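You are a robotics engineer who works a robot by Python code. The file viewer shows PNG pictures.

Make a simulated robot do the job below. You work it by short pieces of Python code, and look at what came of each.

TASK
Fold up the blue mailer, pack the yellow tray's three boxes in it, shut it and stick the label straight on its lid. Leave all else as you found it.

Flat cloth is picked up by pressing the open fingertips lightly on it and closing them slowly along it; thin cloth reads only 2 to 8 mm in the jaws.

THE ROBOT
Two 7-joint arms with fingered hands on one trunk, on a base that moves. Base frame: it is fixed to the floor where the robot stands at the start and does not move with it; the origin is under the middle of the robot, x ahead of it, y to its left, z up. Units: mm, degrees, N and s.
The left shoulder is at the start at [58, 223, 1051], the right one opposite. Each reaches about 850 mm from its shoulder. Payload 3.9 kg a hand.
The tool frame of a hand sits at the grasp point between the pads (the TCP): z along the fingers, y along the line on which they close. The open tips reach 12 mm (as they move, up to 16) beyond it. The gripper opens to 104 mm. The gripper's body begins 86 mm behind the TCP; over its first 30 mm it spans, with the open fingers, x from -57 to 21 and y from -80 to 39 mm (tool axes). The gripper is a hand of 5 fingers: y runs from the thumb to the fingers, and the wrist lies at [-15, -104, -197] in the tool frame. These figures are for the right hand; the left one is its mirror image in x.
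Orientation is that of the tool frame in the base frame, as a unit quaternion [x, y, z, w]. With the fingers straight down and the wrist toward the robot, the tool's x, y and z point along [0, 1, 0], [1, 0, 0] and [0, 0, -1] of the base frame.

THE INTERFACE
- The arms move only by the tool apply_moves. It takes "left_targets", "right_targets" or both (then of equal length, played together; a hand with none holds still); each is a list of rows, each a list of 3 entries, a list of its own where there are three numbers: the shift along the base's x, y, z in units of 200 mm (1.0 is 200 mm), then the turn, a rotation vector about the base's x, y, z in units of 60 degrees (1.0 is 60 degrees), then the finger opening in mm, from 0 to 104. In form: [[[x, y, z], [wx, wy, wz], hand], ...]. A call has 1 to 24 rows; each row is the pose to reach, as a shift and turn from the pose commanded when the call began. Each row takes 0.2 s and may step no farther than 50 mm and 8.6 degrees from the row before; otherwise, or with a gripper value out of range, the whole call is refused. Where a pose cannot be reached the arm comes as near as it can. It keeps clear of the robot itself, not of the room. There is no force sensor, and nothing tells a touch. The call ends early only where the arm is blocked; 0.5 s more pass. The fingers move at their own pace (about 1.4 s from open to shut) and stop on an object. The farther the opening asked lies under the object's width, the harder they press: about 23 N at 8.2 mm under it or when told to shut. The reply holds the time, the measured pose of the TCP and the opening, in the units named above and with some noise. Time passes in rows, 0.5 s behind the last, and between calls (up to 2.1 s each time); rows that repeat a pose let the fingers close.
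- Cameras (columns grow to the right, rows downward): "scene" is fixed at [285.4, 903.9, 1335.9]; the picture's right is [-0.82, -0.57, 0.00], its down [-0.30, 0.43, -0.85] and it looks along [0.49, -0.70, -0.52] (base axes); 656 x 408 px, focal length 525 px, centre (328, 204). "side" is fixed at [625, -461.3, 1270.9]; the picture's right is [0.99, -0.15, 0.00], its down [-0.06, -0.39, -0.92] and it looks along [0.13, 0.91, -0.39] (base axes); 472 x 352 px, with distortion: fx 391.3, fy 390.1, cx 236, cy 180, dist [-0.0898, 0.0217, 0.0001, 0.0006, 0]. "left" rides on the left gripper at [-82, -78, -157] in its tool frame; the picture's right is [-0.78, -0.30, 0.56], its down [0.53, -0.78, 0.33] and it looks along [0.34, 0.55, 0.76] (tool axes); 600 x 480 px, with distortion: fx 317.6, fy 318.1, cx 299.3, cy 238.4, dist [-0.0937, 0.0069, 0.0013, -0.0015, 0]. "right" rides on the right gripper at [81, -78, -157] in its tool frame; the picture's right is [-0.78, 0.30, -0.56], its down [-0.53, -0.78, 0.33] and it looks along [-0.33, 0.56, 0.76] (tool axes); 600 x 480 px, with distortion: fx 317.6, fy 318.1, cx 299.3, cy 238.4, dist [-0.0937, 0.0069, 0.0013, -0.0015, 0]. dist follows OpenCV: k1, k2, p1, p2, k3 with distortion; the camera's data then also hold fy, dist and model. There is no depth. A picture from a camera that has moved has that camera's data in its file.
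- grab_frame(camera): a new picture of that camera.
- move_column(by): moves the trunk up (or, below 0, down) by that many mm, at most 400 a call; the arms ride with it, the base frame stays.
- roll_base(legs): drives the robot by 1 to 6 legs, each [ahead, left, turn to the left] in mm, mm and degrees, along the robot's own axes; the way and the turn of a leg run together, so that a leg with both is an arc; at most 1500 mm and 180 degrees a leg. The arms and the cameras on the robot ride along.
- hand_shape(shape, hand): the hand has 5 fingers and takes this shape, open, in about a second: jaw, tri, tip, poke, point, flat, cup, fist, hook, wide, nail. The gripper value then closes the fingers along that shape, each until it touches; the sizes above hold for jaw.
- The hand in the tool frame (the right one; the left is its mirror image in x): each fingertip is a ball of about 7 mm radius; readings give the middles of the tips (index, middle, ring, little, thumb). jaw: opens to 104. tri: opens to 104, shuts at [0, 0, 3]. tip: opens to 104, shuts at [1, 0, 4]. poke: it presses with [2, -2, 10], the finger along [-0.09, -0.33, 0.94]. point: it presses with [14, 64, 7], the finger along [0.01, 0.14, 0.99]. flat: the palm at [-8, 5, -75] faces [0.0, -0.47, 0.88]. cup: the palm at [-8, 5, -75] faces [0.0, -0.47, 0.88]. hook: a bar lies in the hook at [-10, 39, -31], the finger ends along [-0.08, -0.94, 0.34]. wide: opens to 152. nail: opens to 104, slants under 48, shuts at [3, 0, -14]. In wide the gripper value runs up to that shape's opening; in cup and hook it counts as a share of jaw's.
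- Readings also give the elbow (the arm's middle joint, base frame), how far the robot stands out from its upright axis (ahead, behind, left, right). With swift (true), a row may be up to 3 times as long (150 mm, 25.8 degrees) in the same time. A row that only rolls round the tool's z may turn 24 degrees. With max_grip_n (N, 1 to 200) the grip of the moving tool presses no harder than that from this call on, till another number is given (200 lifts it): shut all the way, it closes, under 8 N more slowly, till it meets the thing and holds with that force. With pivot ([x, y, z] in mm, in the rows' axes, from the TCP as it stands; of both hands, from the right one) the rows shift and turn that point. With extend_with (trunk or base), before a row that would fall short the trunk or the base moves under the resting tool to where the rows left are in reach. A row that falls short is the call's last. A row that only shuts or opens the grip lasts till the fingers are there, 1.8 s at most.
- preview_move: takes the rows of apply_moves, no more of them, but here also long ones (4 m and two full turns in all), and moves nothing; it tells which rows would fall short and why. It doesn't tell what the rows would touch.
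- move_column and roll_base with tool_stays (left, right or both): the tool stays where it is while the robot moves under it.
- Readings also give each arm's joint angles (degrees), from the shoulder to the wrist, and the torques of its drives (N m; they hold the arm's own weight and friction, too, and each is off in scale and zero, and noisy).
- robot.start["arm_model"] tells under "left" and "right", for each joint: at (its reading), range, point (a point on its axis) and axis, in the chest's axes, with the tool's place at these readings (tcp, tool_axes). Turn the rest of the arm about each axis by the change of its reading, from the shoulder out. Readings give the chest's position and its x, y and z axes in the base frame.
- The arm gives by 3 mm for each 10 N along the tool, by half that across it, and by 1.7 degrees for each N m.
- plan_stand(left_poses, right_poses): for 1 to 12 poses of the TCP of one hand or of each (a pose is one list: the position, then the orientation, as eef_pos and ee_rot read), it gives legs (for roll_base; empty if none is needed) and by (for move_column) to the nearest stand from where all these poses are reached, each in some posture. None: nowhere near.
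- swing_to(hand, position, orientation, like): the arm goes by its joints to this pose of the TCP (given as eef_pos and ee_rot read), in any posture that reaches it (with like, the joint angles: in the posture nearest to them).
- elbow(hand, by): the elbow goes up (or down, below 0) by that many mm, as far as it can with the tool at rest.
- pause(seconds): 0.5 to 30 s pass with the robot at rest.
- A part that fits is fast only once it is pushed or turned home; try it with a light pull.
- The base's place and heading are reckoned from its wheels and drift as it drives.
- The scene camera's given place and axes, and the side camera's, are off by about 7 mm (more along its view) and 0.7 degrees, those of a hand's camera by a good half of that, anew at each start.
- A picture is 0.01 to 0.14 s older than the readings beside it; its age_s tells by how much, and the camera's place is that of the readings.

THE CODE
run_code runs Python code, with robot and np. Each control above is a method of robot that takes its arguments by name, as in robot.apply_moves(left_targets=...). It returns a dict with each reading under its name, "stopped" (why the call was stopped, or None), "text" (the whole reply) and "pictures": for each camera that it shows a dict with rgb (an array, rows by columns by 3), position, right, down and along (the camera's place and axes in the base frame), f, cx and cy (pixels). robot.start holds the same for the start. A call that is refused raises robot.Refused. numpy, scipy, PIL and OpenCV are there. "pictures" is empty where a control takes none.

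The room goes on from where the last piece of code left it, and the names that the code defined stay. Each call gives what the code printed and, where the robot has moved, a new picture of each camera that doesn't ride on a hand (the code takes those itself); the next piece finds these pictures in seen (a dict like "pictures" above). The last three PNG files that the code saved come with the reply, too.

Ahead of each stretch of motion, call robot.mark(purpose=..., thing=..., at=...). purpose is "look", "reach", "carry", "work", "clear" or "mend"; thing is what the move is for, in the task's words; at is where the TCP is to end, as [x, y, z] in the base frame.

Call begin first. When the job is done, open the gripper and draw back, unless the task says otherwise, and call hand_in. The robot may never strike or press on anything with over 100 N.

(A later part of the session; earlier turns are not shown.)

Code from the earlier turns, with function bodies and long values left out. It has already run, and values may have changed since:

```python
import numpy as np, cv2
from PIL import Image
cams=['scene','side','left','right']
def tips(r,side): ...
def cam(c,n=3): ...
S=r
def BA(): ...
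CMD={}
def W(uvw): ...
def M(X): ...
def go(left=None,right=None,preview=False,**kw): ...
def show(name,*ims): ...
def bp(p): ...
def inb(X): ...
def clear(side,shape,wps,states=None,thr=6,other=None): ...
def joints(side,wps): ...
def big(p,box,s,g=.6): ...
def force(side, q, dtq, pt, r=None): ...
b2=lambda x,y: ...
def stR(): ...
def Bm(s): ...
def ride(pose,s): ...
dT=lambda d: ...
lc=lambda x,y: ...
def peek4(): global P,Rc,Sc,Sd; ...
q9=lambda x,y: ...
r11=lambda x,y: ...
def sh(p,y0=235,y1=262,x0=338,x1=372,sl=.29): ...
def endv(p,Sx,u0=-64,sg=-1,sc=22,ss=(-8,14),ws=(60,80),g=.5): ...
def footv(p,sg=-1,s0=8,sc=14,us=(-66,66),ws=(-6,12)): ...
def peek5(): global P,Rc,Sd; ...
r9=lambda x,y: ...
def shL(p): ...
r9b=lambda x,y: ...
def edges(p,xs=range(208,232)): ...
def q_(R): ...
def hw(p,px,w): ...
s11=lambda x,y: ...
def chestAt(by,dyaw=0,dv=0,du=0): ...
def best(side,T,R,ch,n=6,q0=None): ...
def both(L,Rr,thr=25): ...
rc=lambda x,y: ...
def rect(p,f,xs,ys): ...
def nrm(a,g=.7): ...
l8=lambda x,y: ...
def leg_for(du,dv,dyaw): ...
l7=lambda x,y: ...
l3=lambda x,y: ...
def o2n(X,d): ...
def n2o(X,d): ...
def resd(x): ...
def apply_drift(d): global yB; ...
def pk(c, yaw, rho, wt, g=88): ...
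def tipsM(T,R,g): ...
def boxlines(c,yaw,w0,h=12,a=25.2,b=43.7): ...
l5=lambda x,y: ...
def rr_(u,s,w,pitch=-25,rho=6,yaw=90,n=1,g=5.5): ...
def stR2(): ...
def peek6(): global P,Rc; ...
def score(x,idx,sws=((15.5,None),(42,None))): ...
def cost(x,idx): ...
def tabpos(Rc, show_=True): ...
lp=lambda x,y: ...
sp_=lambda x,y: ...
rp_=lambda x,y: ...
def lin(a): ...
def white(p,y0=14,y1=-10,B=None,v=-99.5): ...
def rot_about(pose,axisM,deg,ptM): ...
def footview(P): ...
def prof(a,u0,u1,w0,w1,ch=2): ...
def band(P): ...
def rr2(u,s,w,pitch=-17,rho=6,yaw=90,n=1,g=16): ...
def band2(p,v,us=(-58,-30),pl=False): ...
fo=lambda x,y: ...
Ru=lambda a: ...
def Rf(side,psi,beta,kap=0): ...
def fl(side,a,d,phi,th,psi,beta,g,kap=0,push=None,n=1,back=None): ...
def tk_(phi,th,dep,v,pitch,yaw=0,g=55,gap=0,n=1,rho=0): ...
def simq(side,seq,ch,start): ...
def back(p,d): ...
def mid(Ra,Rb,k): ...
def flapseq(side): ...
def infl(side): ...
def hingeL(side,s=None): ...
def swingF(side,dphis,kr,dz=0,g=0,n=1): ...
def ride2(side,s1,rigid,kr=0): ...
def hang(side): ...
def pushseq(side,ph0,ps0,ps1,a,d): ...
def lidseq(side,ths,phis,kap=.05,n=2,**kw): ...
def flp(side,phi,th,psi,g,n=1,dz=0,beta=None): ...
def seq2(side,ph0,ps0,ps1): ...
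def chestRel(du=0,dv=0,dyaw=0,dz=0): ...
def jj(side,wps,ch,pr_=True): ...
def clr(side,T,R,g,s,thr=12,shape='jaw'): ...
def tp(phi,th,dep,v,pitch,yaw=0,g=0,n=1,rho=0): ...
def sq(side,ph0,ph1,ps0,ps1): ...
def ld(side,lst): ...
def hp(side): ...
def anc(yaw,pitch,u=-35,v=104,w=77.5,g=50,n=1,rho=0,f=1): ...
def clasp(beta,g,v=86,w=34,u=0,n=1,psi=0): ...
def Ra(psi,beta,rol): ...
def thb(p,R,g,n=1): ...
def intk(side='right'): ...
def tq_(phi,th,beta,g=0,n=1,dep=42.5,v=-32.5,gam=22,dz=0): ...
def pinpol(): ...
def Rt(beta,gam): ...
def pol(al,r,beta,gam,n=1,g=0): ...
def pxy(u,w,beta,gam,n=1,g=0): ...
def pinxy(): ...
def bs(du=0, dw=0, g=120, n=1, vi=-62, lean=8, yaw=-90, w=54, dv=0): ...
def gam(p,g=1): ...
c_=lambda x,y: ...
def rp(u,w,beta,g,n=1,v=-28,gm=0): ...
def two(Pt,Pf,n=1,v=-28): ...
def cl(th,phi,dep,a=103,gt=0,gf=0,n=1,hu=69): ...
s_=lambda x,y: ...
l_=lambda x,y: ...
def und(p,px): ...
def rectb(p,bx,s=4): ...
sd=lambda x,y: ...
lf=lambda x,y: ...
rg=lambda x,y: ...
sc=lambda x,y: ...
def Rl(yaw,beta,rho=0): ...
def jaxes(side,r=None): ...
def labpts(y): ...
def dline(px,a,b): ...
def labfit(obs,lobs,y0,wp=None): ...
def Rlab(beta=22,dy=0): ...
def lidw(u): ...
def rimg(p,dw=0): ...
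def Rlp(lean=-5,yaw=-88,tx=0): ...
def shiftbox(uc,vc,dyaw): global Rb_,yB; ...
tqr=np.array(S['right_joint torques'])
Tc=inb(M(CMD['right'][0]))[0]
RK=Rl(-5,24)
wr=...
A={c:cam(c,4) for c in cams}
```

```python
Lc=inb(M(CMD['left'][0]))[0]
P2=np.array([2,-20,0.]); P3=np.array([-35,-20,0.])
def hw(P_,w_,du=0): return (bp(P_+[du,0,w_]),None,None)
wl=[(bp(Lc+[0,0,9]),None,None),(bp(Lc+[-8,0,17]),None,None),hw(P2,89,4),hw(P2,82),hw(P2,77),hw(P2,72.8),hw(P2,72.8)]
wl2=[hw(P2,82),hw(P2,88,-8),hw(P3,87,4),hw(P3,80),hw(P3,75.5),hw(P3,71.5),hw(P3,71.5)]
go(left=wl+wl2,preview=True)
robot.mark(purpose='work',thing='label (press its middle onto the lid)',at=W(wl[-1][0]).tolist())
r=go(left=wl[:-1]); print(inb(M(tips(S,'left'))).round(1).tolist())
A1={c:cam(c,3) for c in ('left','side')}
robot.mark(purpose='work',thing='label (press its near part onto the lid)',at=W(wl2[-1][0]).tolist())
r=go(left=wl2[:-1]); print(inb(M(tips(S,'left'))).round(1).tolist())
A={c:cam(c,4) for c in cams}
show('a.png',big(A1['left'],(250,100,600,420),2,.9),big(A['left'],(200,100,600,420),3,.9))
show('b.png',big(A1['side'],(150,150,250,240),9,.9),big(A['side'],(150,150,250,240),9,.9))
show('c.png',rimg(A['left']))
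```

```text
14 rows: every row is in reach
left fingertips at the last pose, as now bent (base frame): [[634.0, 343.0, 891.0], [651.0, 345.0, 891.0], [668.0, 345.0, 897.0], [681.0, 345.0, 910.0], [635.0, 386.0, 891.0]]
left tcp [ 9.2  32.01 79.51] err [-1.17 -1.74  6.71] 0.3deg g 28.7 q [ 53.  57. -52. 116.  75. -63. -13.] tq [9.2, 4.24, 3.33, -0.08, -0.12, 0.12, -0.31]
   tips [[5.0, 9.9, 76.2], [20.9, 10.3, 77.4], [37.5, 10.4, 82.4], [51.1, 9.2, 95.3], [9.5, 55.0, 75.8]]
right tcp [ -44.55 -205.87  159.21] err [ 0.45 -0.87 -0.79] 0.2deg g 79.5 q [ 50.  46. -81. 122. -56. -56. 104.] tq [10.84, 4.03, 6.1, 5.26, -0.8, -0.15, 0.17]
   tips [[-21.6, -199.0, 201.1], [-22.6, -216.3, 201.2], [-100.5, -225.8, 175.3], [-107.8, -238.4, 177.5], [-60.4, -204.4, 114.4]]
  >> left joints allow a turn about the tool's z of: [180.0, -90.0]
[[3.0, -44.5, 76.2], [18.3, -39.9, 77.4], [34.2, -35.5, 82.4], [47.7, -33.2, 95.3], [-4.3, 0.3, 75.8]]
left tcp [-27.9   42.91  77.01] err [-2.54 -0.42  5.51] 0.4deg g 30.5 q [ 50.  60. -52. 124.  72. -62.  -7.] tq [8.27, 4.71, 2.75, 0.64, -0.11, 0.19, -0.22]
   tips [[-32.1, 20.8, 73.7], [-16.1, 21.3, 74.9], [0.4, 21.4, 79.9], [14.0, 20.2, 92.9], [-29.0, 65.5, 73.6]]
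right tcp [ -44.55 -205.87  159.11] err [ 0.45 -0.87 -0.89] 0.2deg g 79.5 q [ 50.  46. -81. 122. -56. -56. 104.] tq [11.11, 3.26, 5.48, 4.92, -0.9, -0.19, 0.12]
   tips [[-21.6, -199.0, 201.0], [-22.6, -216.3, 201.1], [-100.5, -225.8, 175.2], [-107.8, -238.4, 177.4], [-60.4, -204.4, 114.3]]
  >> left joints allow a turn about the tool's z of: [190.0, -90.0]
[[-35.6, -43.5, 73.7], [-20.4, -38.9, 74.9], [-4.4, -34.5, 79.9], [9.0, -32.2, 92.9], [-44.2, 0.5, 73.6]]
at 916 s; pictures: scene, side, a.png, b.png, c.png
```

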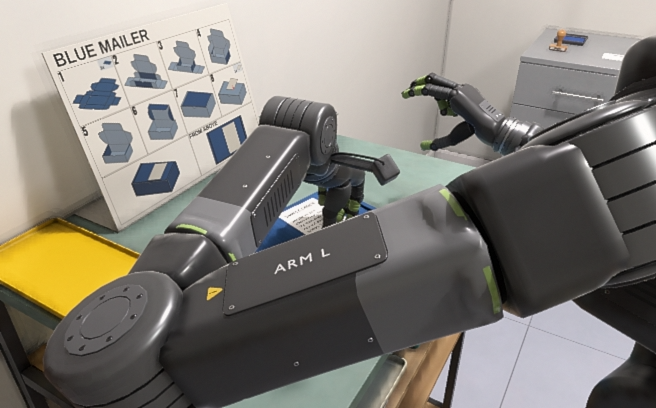

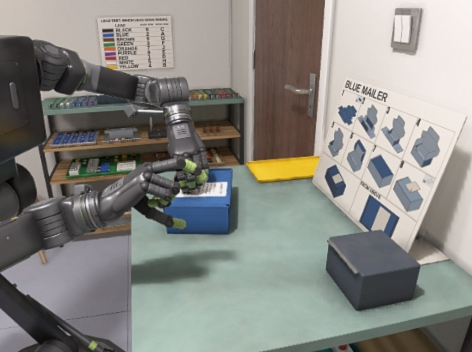

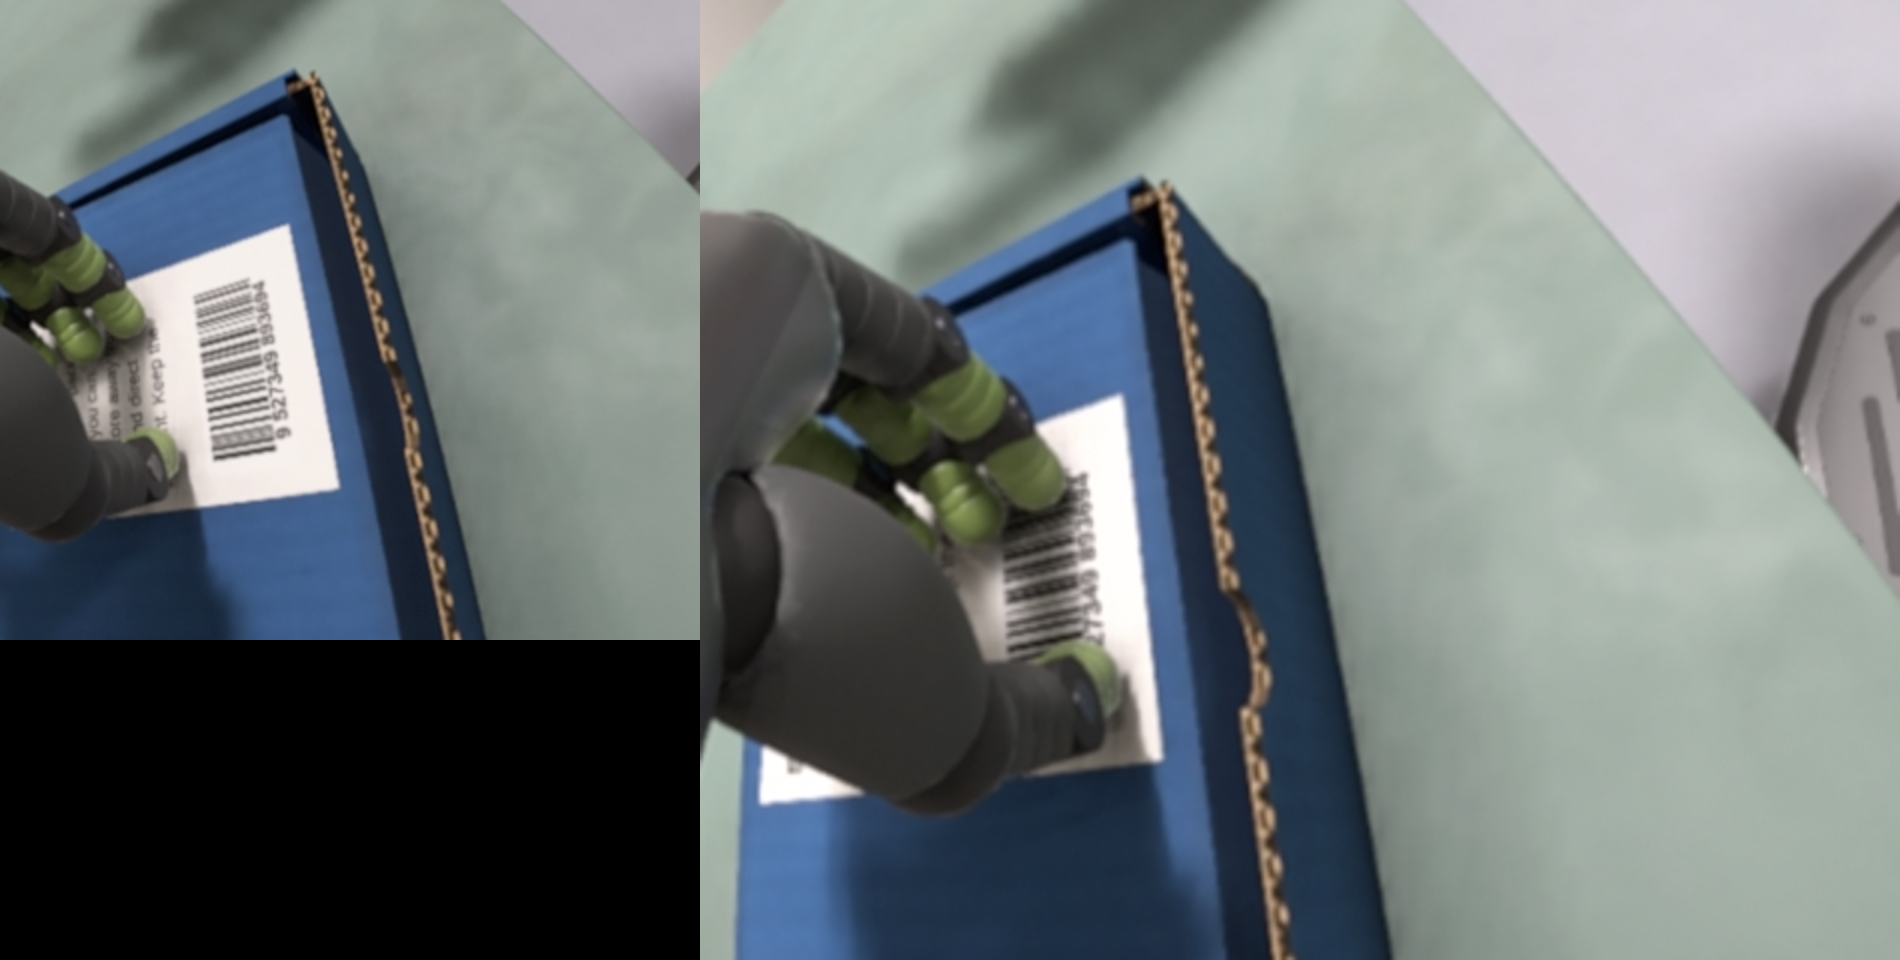

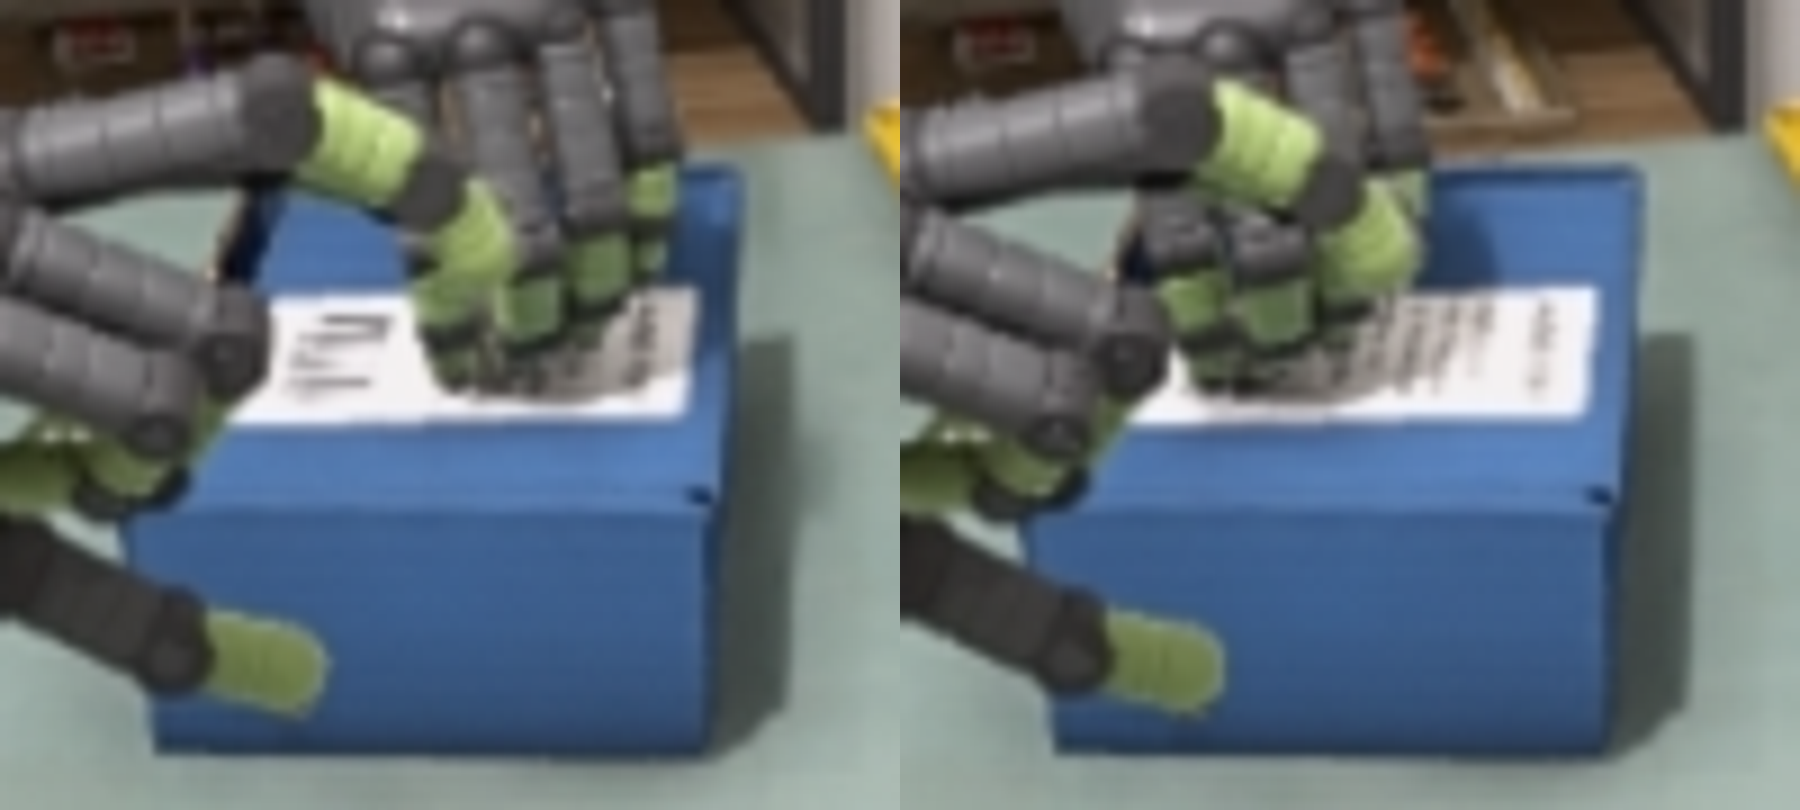

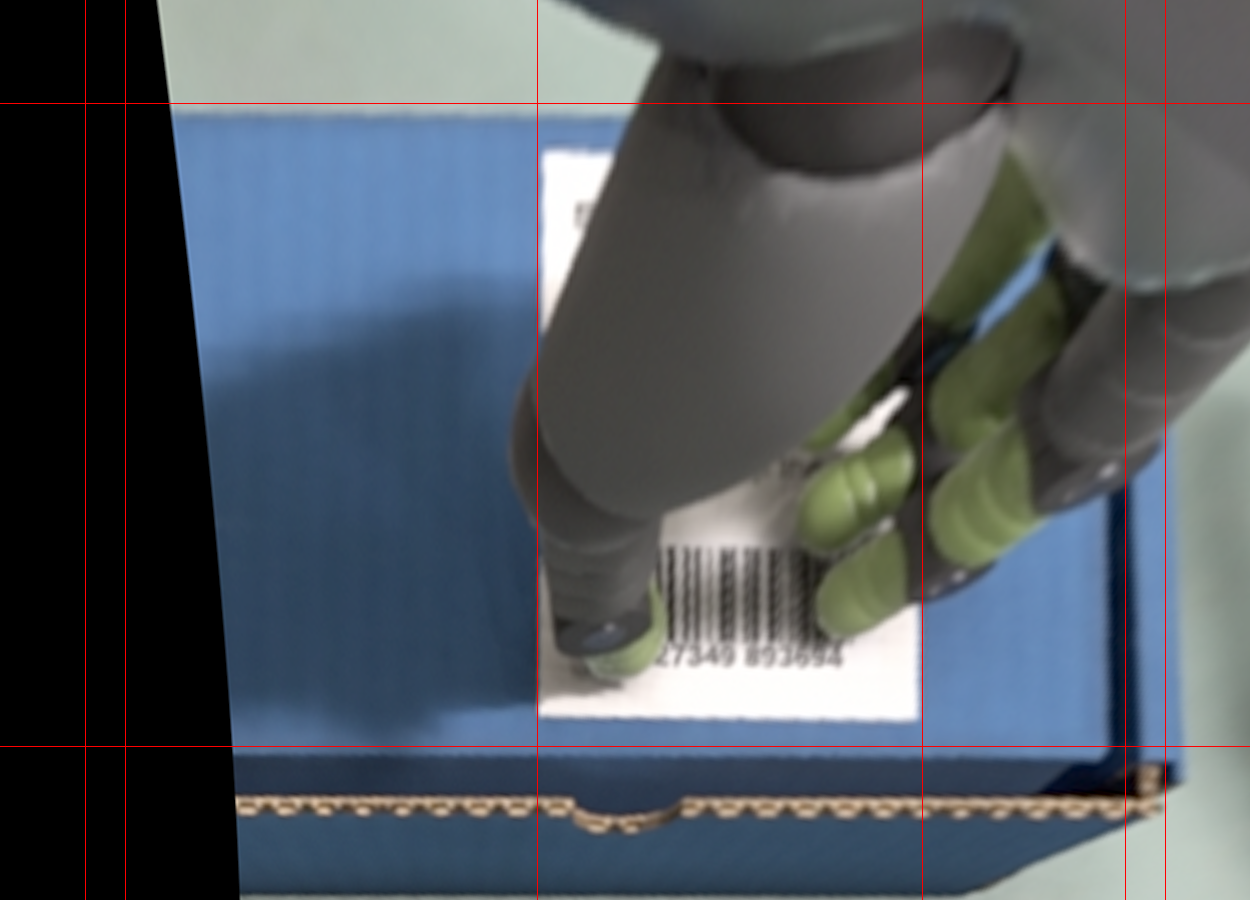

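```python
Lc=M(CMD['left'][0])
wl=[(Lc+[0,0,10],None,None),(Lc+[3,3,32],None,None),(np.array([15,75,150.]),Rlp(-2),60),(np.array([60,110,200.]),Rlp(0),95)]
go(left=wl,preview=True); joints('left',wl)
robot.mark(purpose='clear',thing='label',at=W(wl[-1][0]).tolist())
r=go(left=wl)
A={c:cam(c,5) for c in cams}
show('a.png',big(A['left'],(0,0,600,480),3,.9))
show('b.png',big(A['side'],(150,150,250,240),9,.9),big(A['right'],(0,120,400,480),2,.7))
show('c.png',rimg(A['left']))
```

```text
7 rows: every row is in reach
left fingertips at the last pose, as now bent (base frame): [[714.0, 416.0, 1018.0], [730.0, 418.0, 1018.0], [747.0, 419.0, 1022.0], [762.0, 418.0, 1034.0], [714.0, 461.0, 1019.0]]
0 [54, 61, -56, 123, 74, -60, -7] 0.0 [-90. 447. 240.]
1 [59, 63, -58, 124, 78, -60, -7] 0.0 [-86. 449. 256.]
2 [63, 65, -58, 120, 86, -62, -12] 0.0 [-87. 456. 272.]
3 [67, 66, -57, 116, 93, -66, -17] 0.0 [-86. 459. 284.]
4 [70, 67, -57, 112, 97, -68, -20] 0.0 [-86. 460. 292.]
5 [73, 67, -57, 108, 101, -71, -23] 0.0 [-85. 461. 299.]
6 [76, 67, -58, 104, 104, -74, -26] 0.0 [-83. 460. 307.]
left tcp [ 59.15 110.24 199.31] err [-0.85  0.24 -0.69] 0.4deg g 92.8 q [ 66.  63. -43. 105.  99. -80. -24.] tq [13.76, 3.92, 6.93, 0.8, 0.34, 0.88, -0.18]
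   tips [[54.9, 57.5, 196.1], [71.5, 58.7, 195.5], [88.8, 58.5, 198.8], [102.6, 64.0, 214.8], [56.7, 164.4, 195.5]]
right tcp [ -41.75 -204.81  158.31] err [ 3.25  0.19 -1.69] 0.3deg g 79.5 q [ 50.  46. -81. 122. -56. -56. 104.] tq [11.18, 3.99, 5.39, 5.06, -0.84, -0.18, 0.11]
   tips [[-18.9, -198.0, 200.2], [-19.8, -215.2, 200.3], [-97.7, -224.9, 174.3], [-104.9, -237.5, 176.5], [-57.5, -203.3, 113.5]]
  >> left joints allow a turn about the tool's z of: [150.0, -200.0]
at 918 s; pictures: scene, side, a.png, b.png, c.png
```

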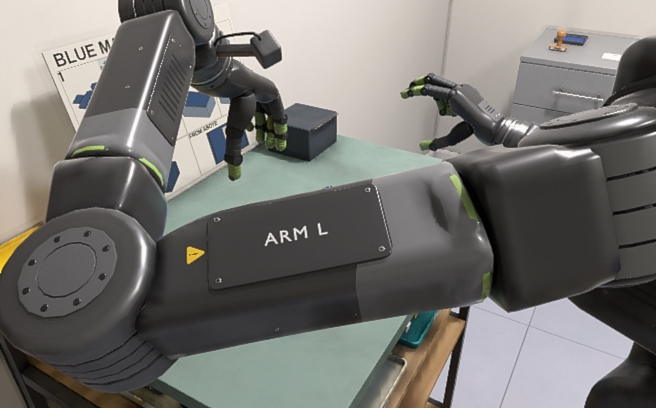

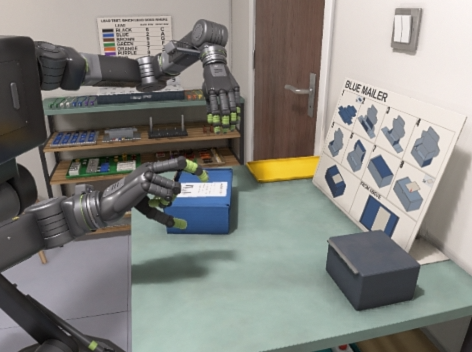

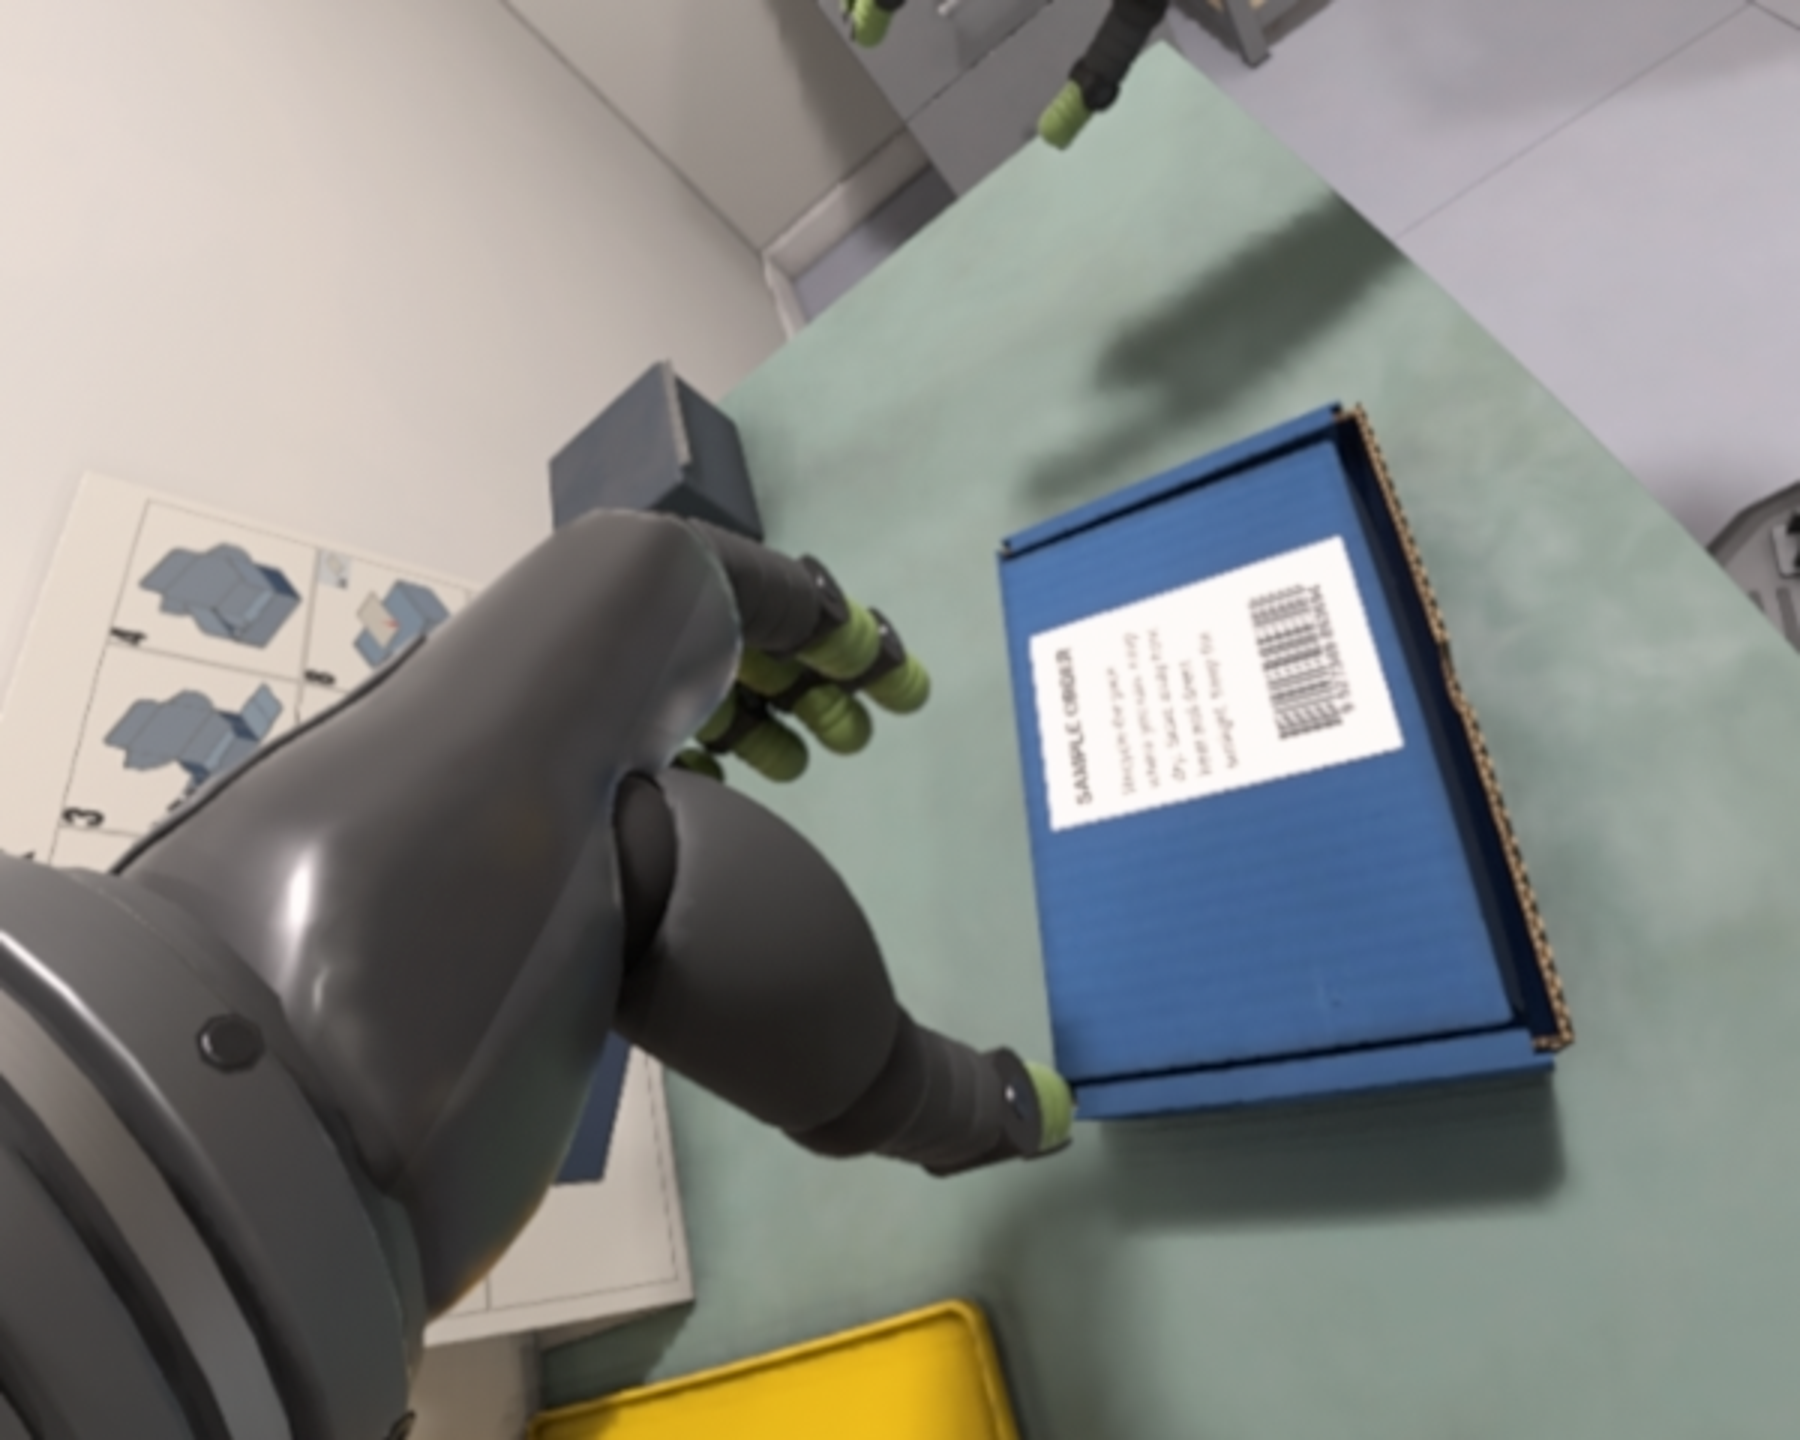

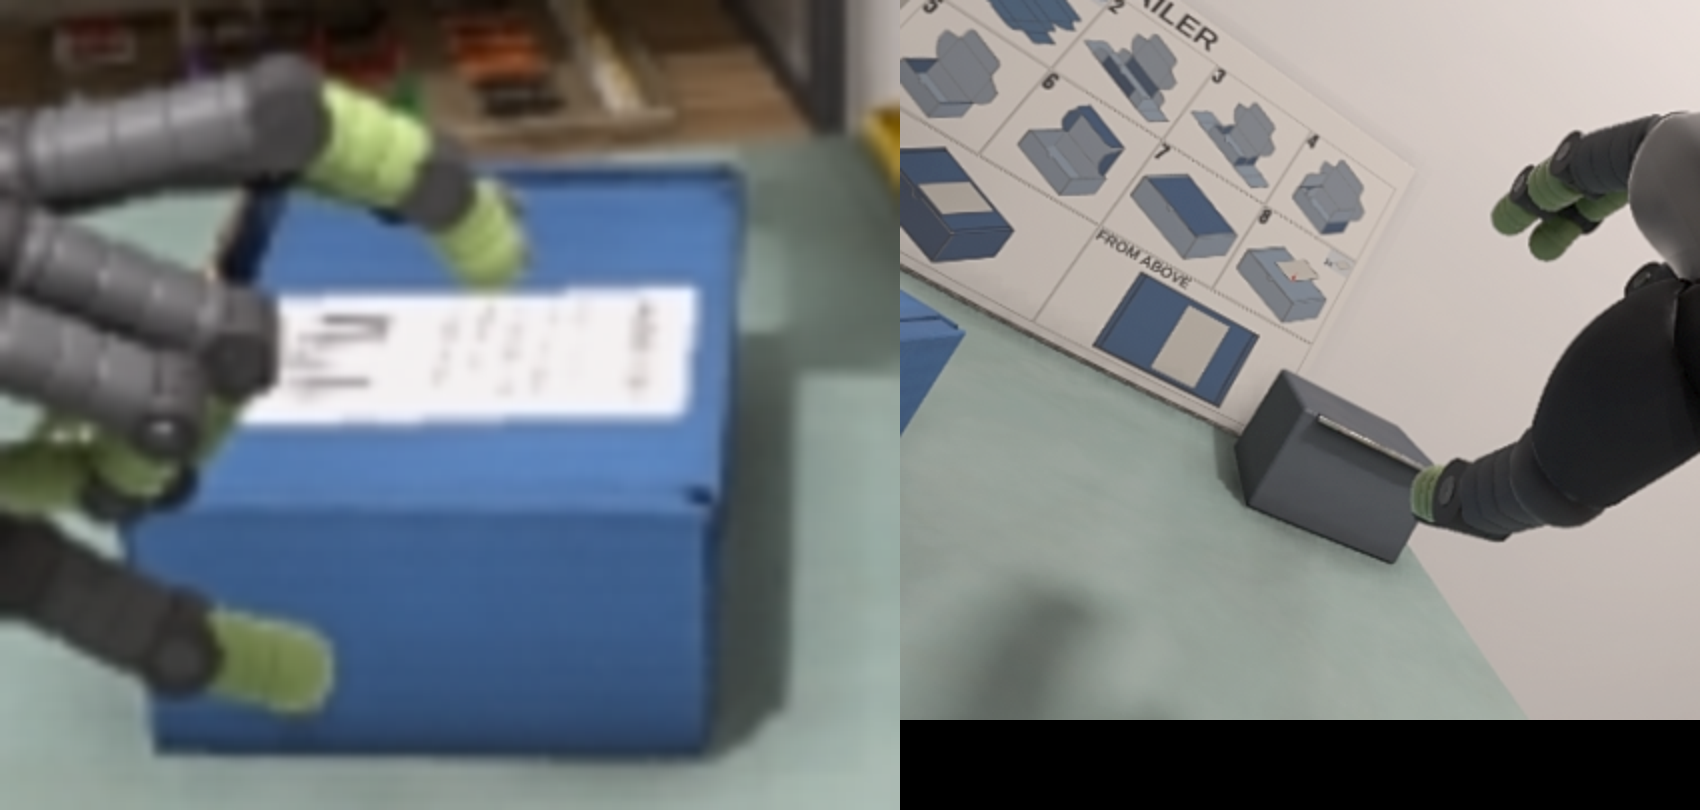

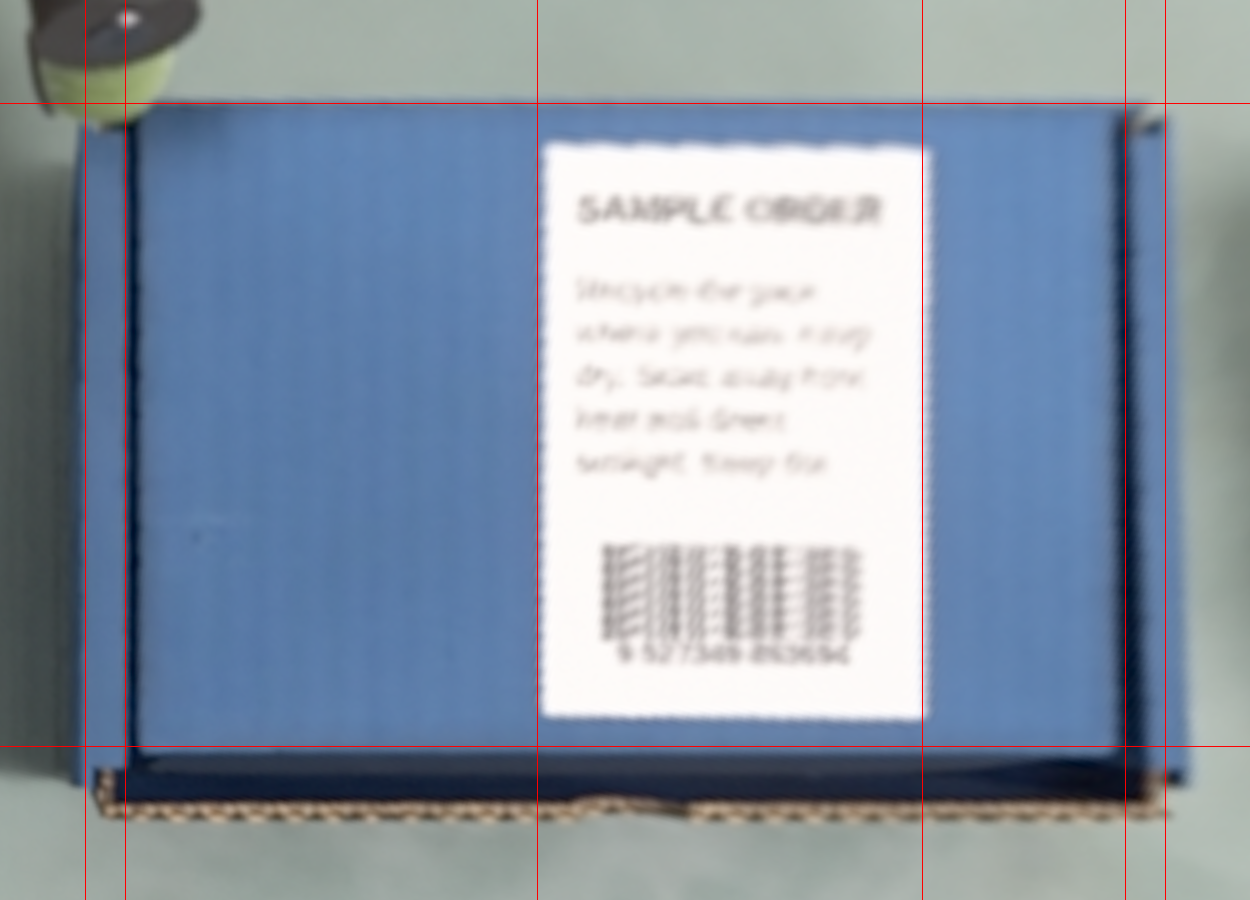

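```python
P0=robot.start['pictures']
def pair(c,box,s):
    f=lambda im:np.array(Image.fromarray(im).crop(box).resize(((box[2]-box[0])*s,(box[3]-box[1])*s),Image.BICUBIC))
    return f(P0[c]['rgb']),f(A[c]['rgb'])
show('a.png',*pair('side',(0,0,472,352),2))
show('b.png',*pair('side',(225,70,472,330),4))
show('c.png',*pair('scene',(0,0,656,408),1))
```

```text
at 918 s; pictures: a.png, b.png, c.png
```

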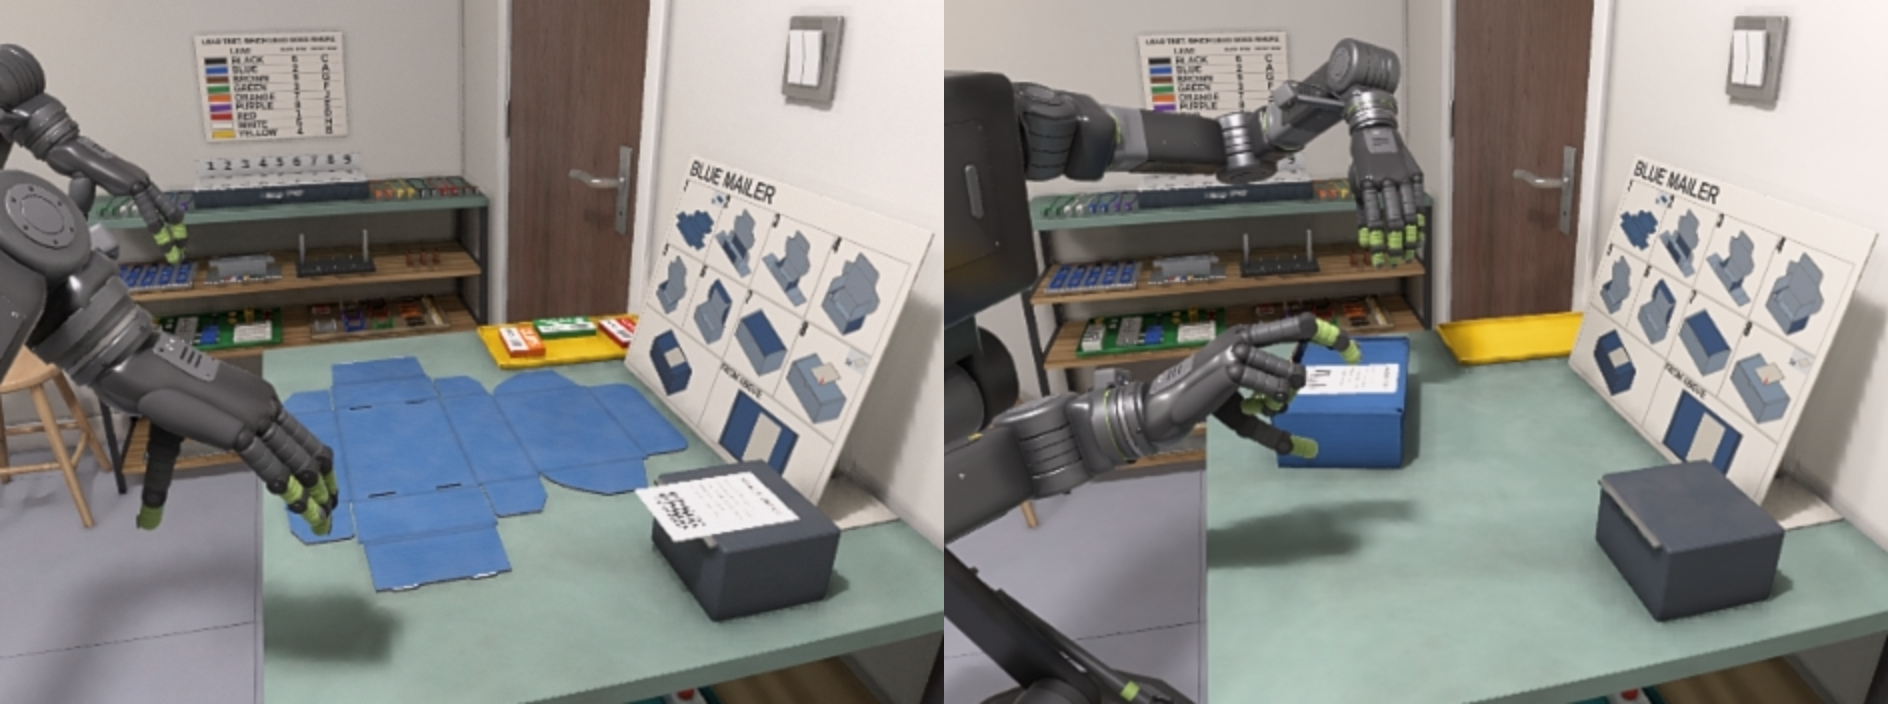

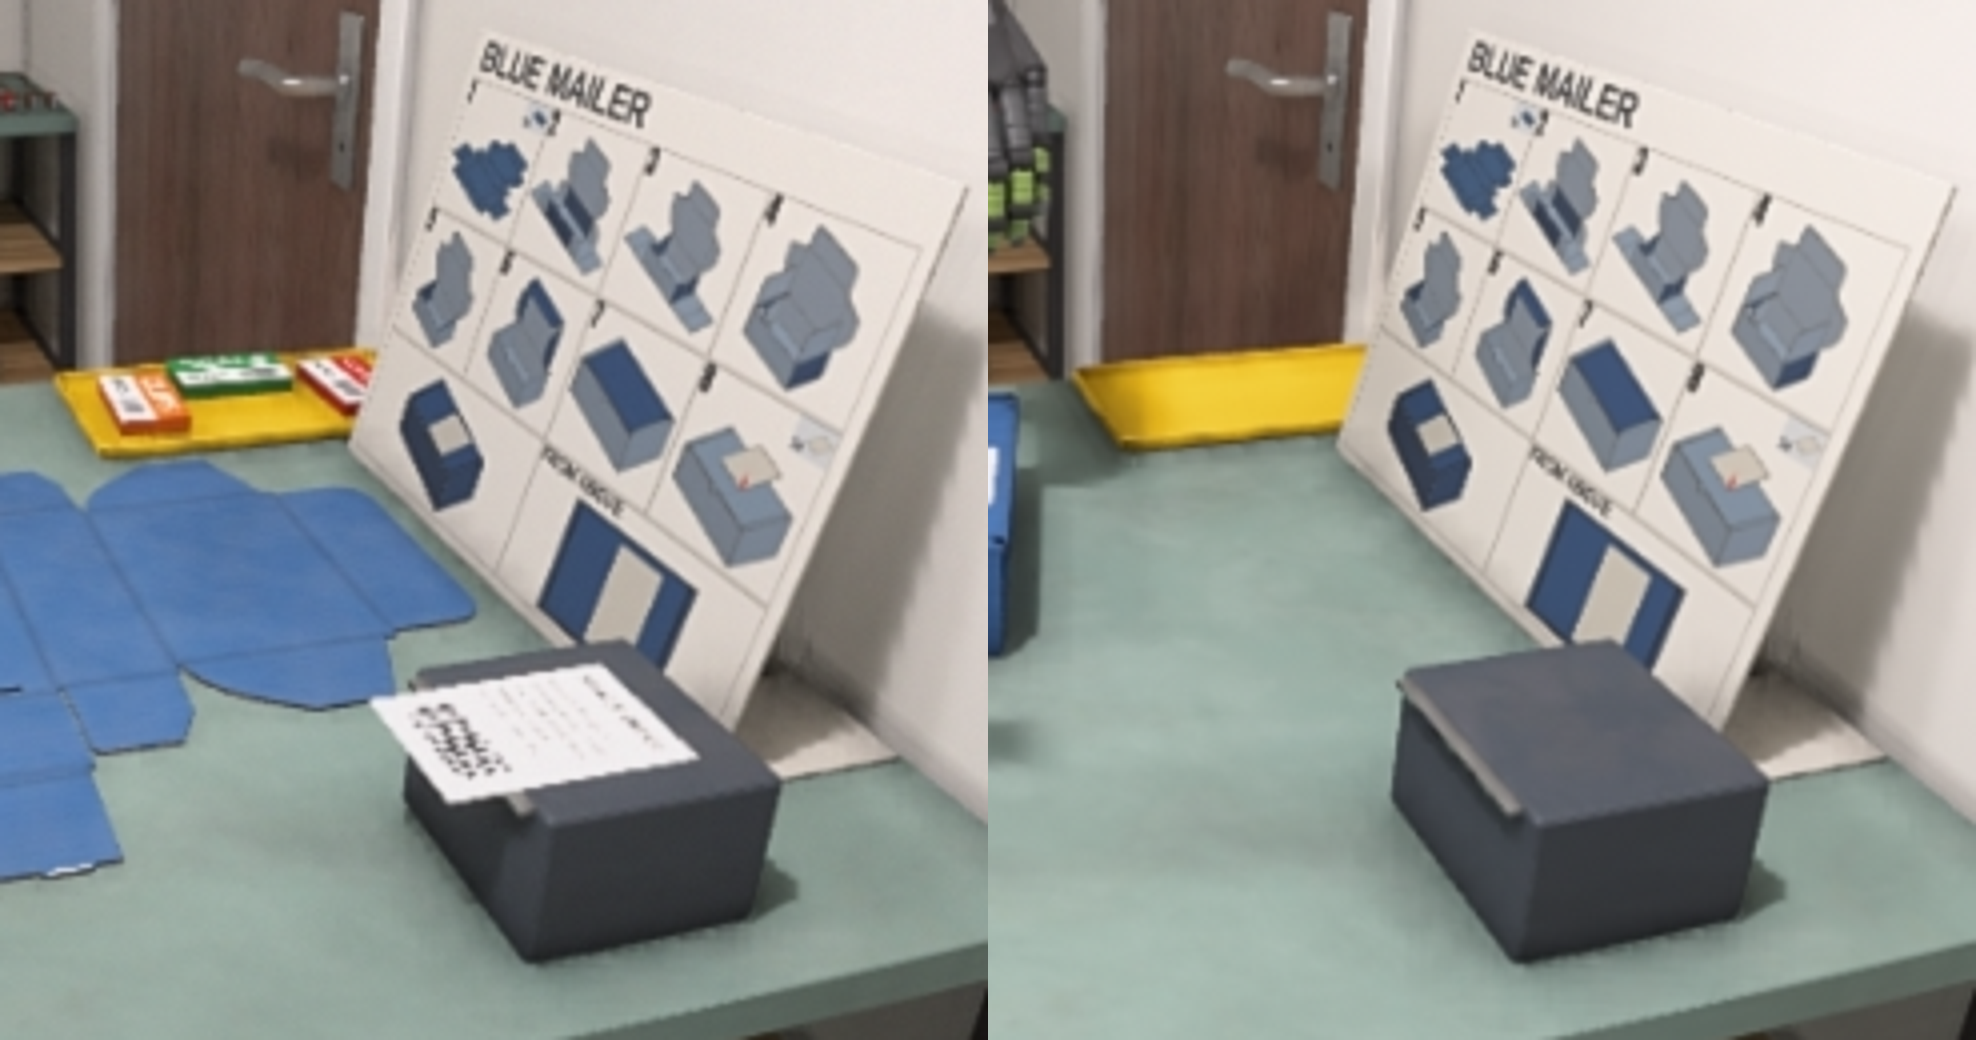

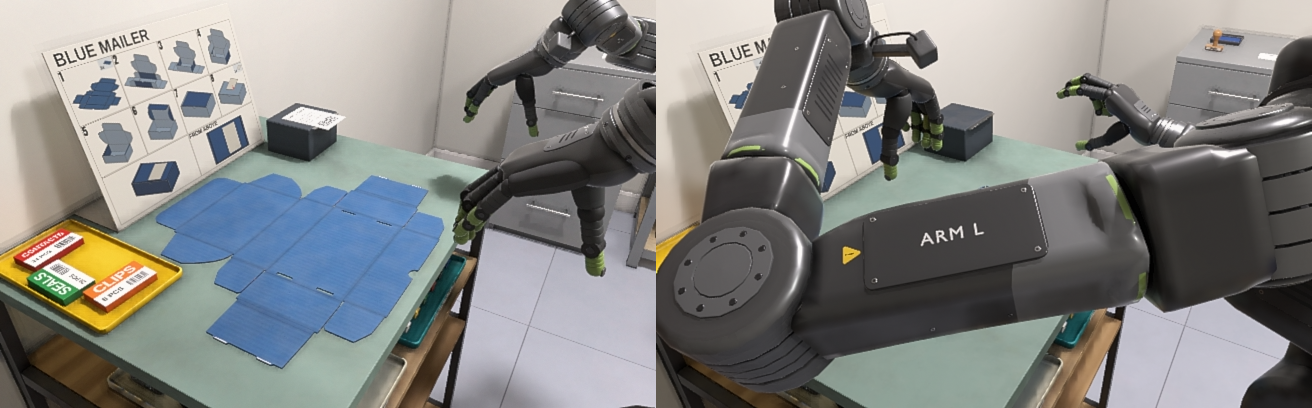

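Request:
hand_in()

```text
Handed in.
```

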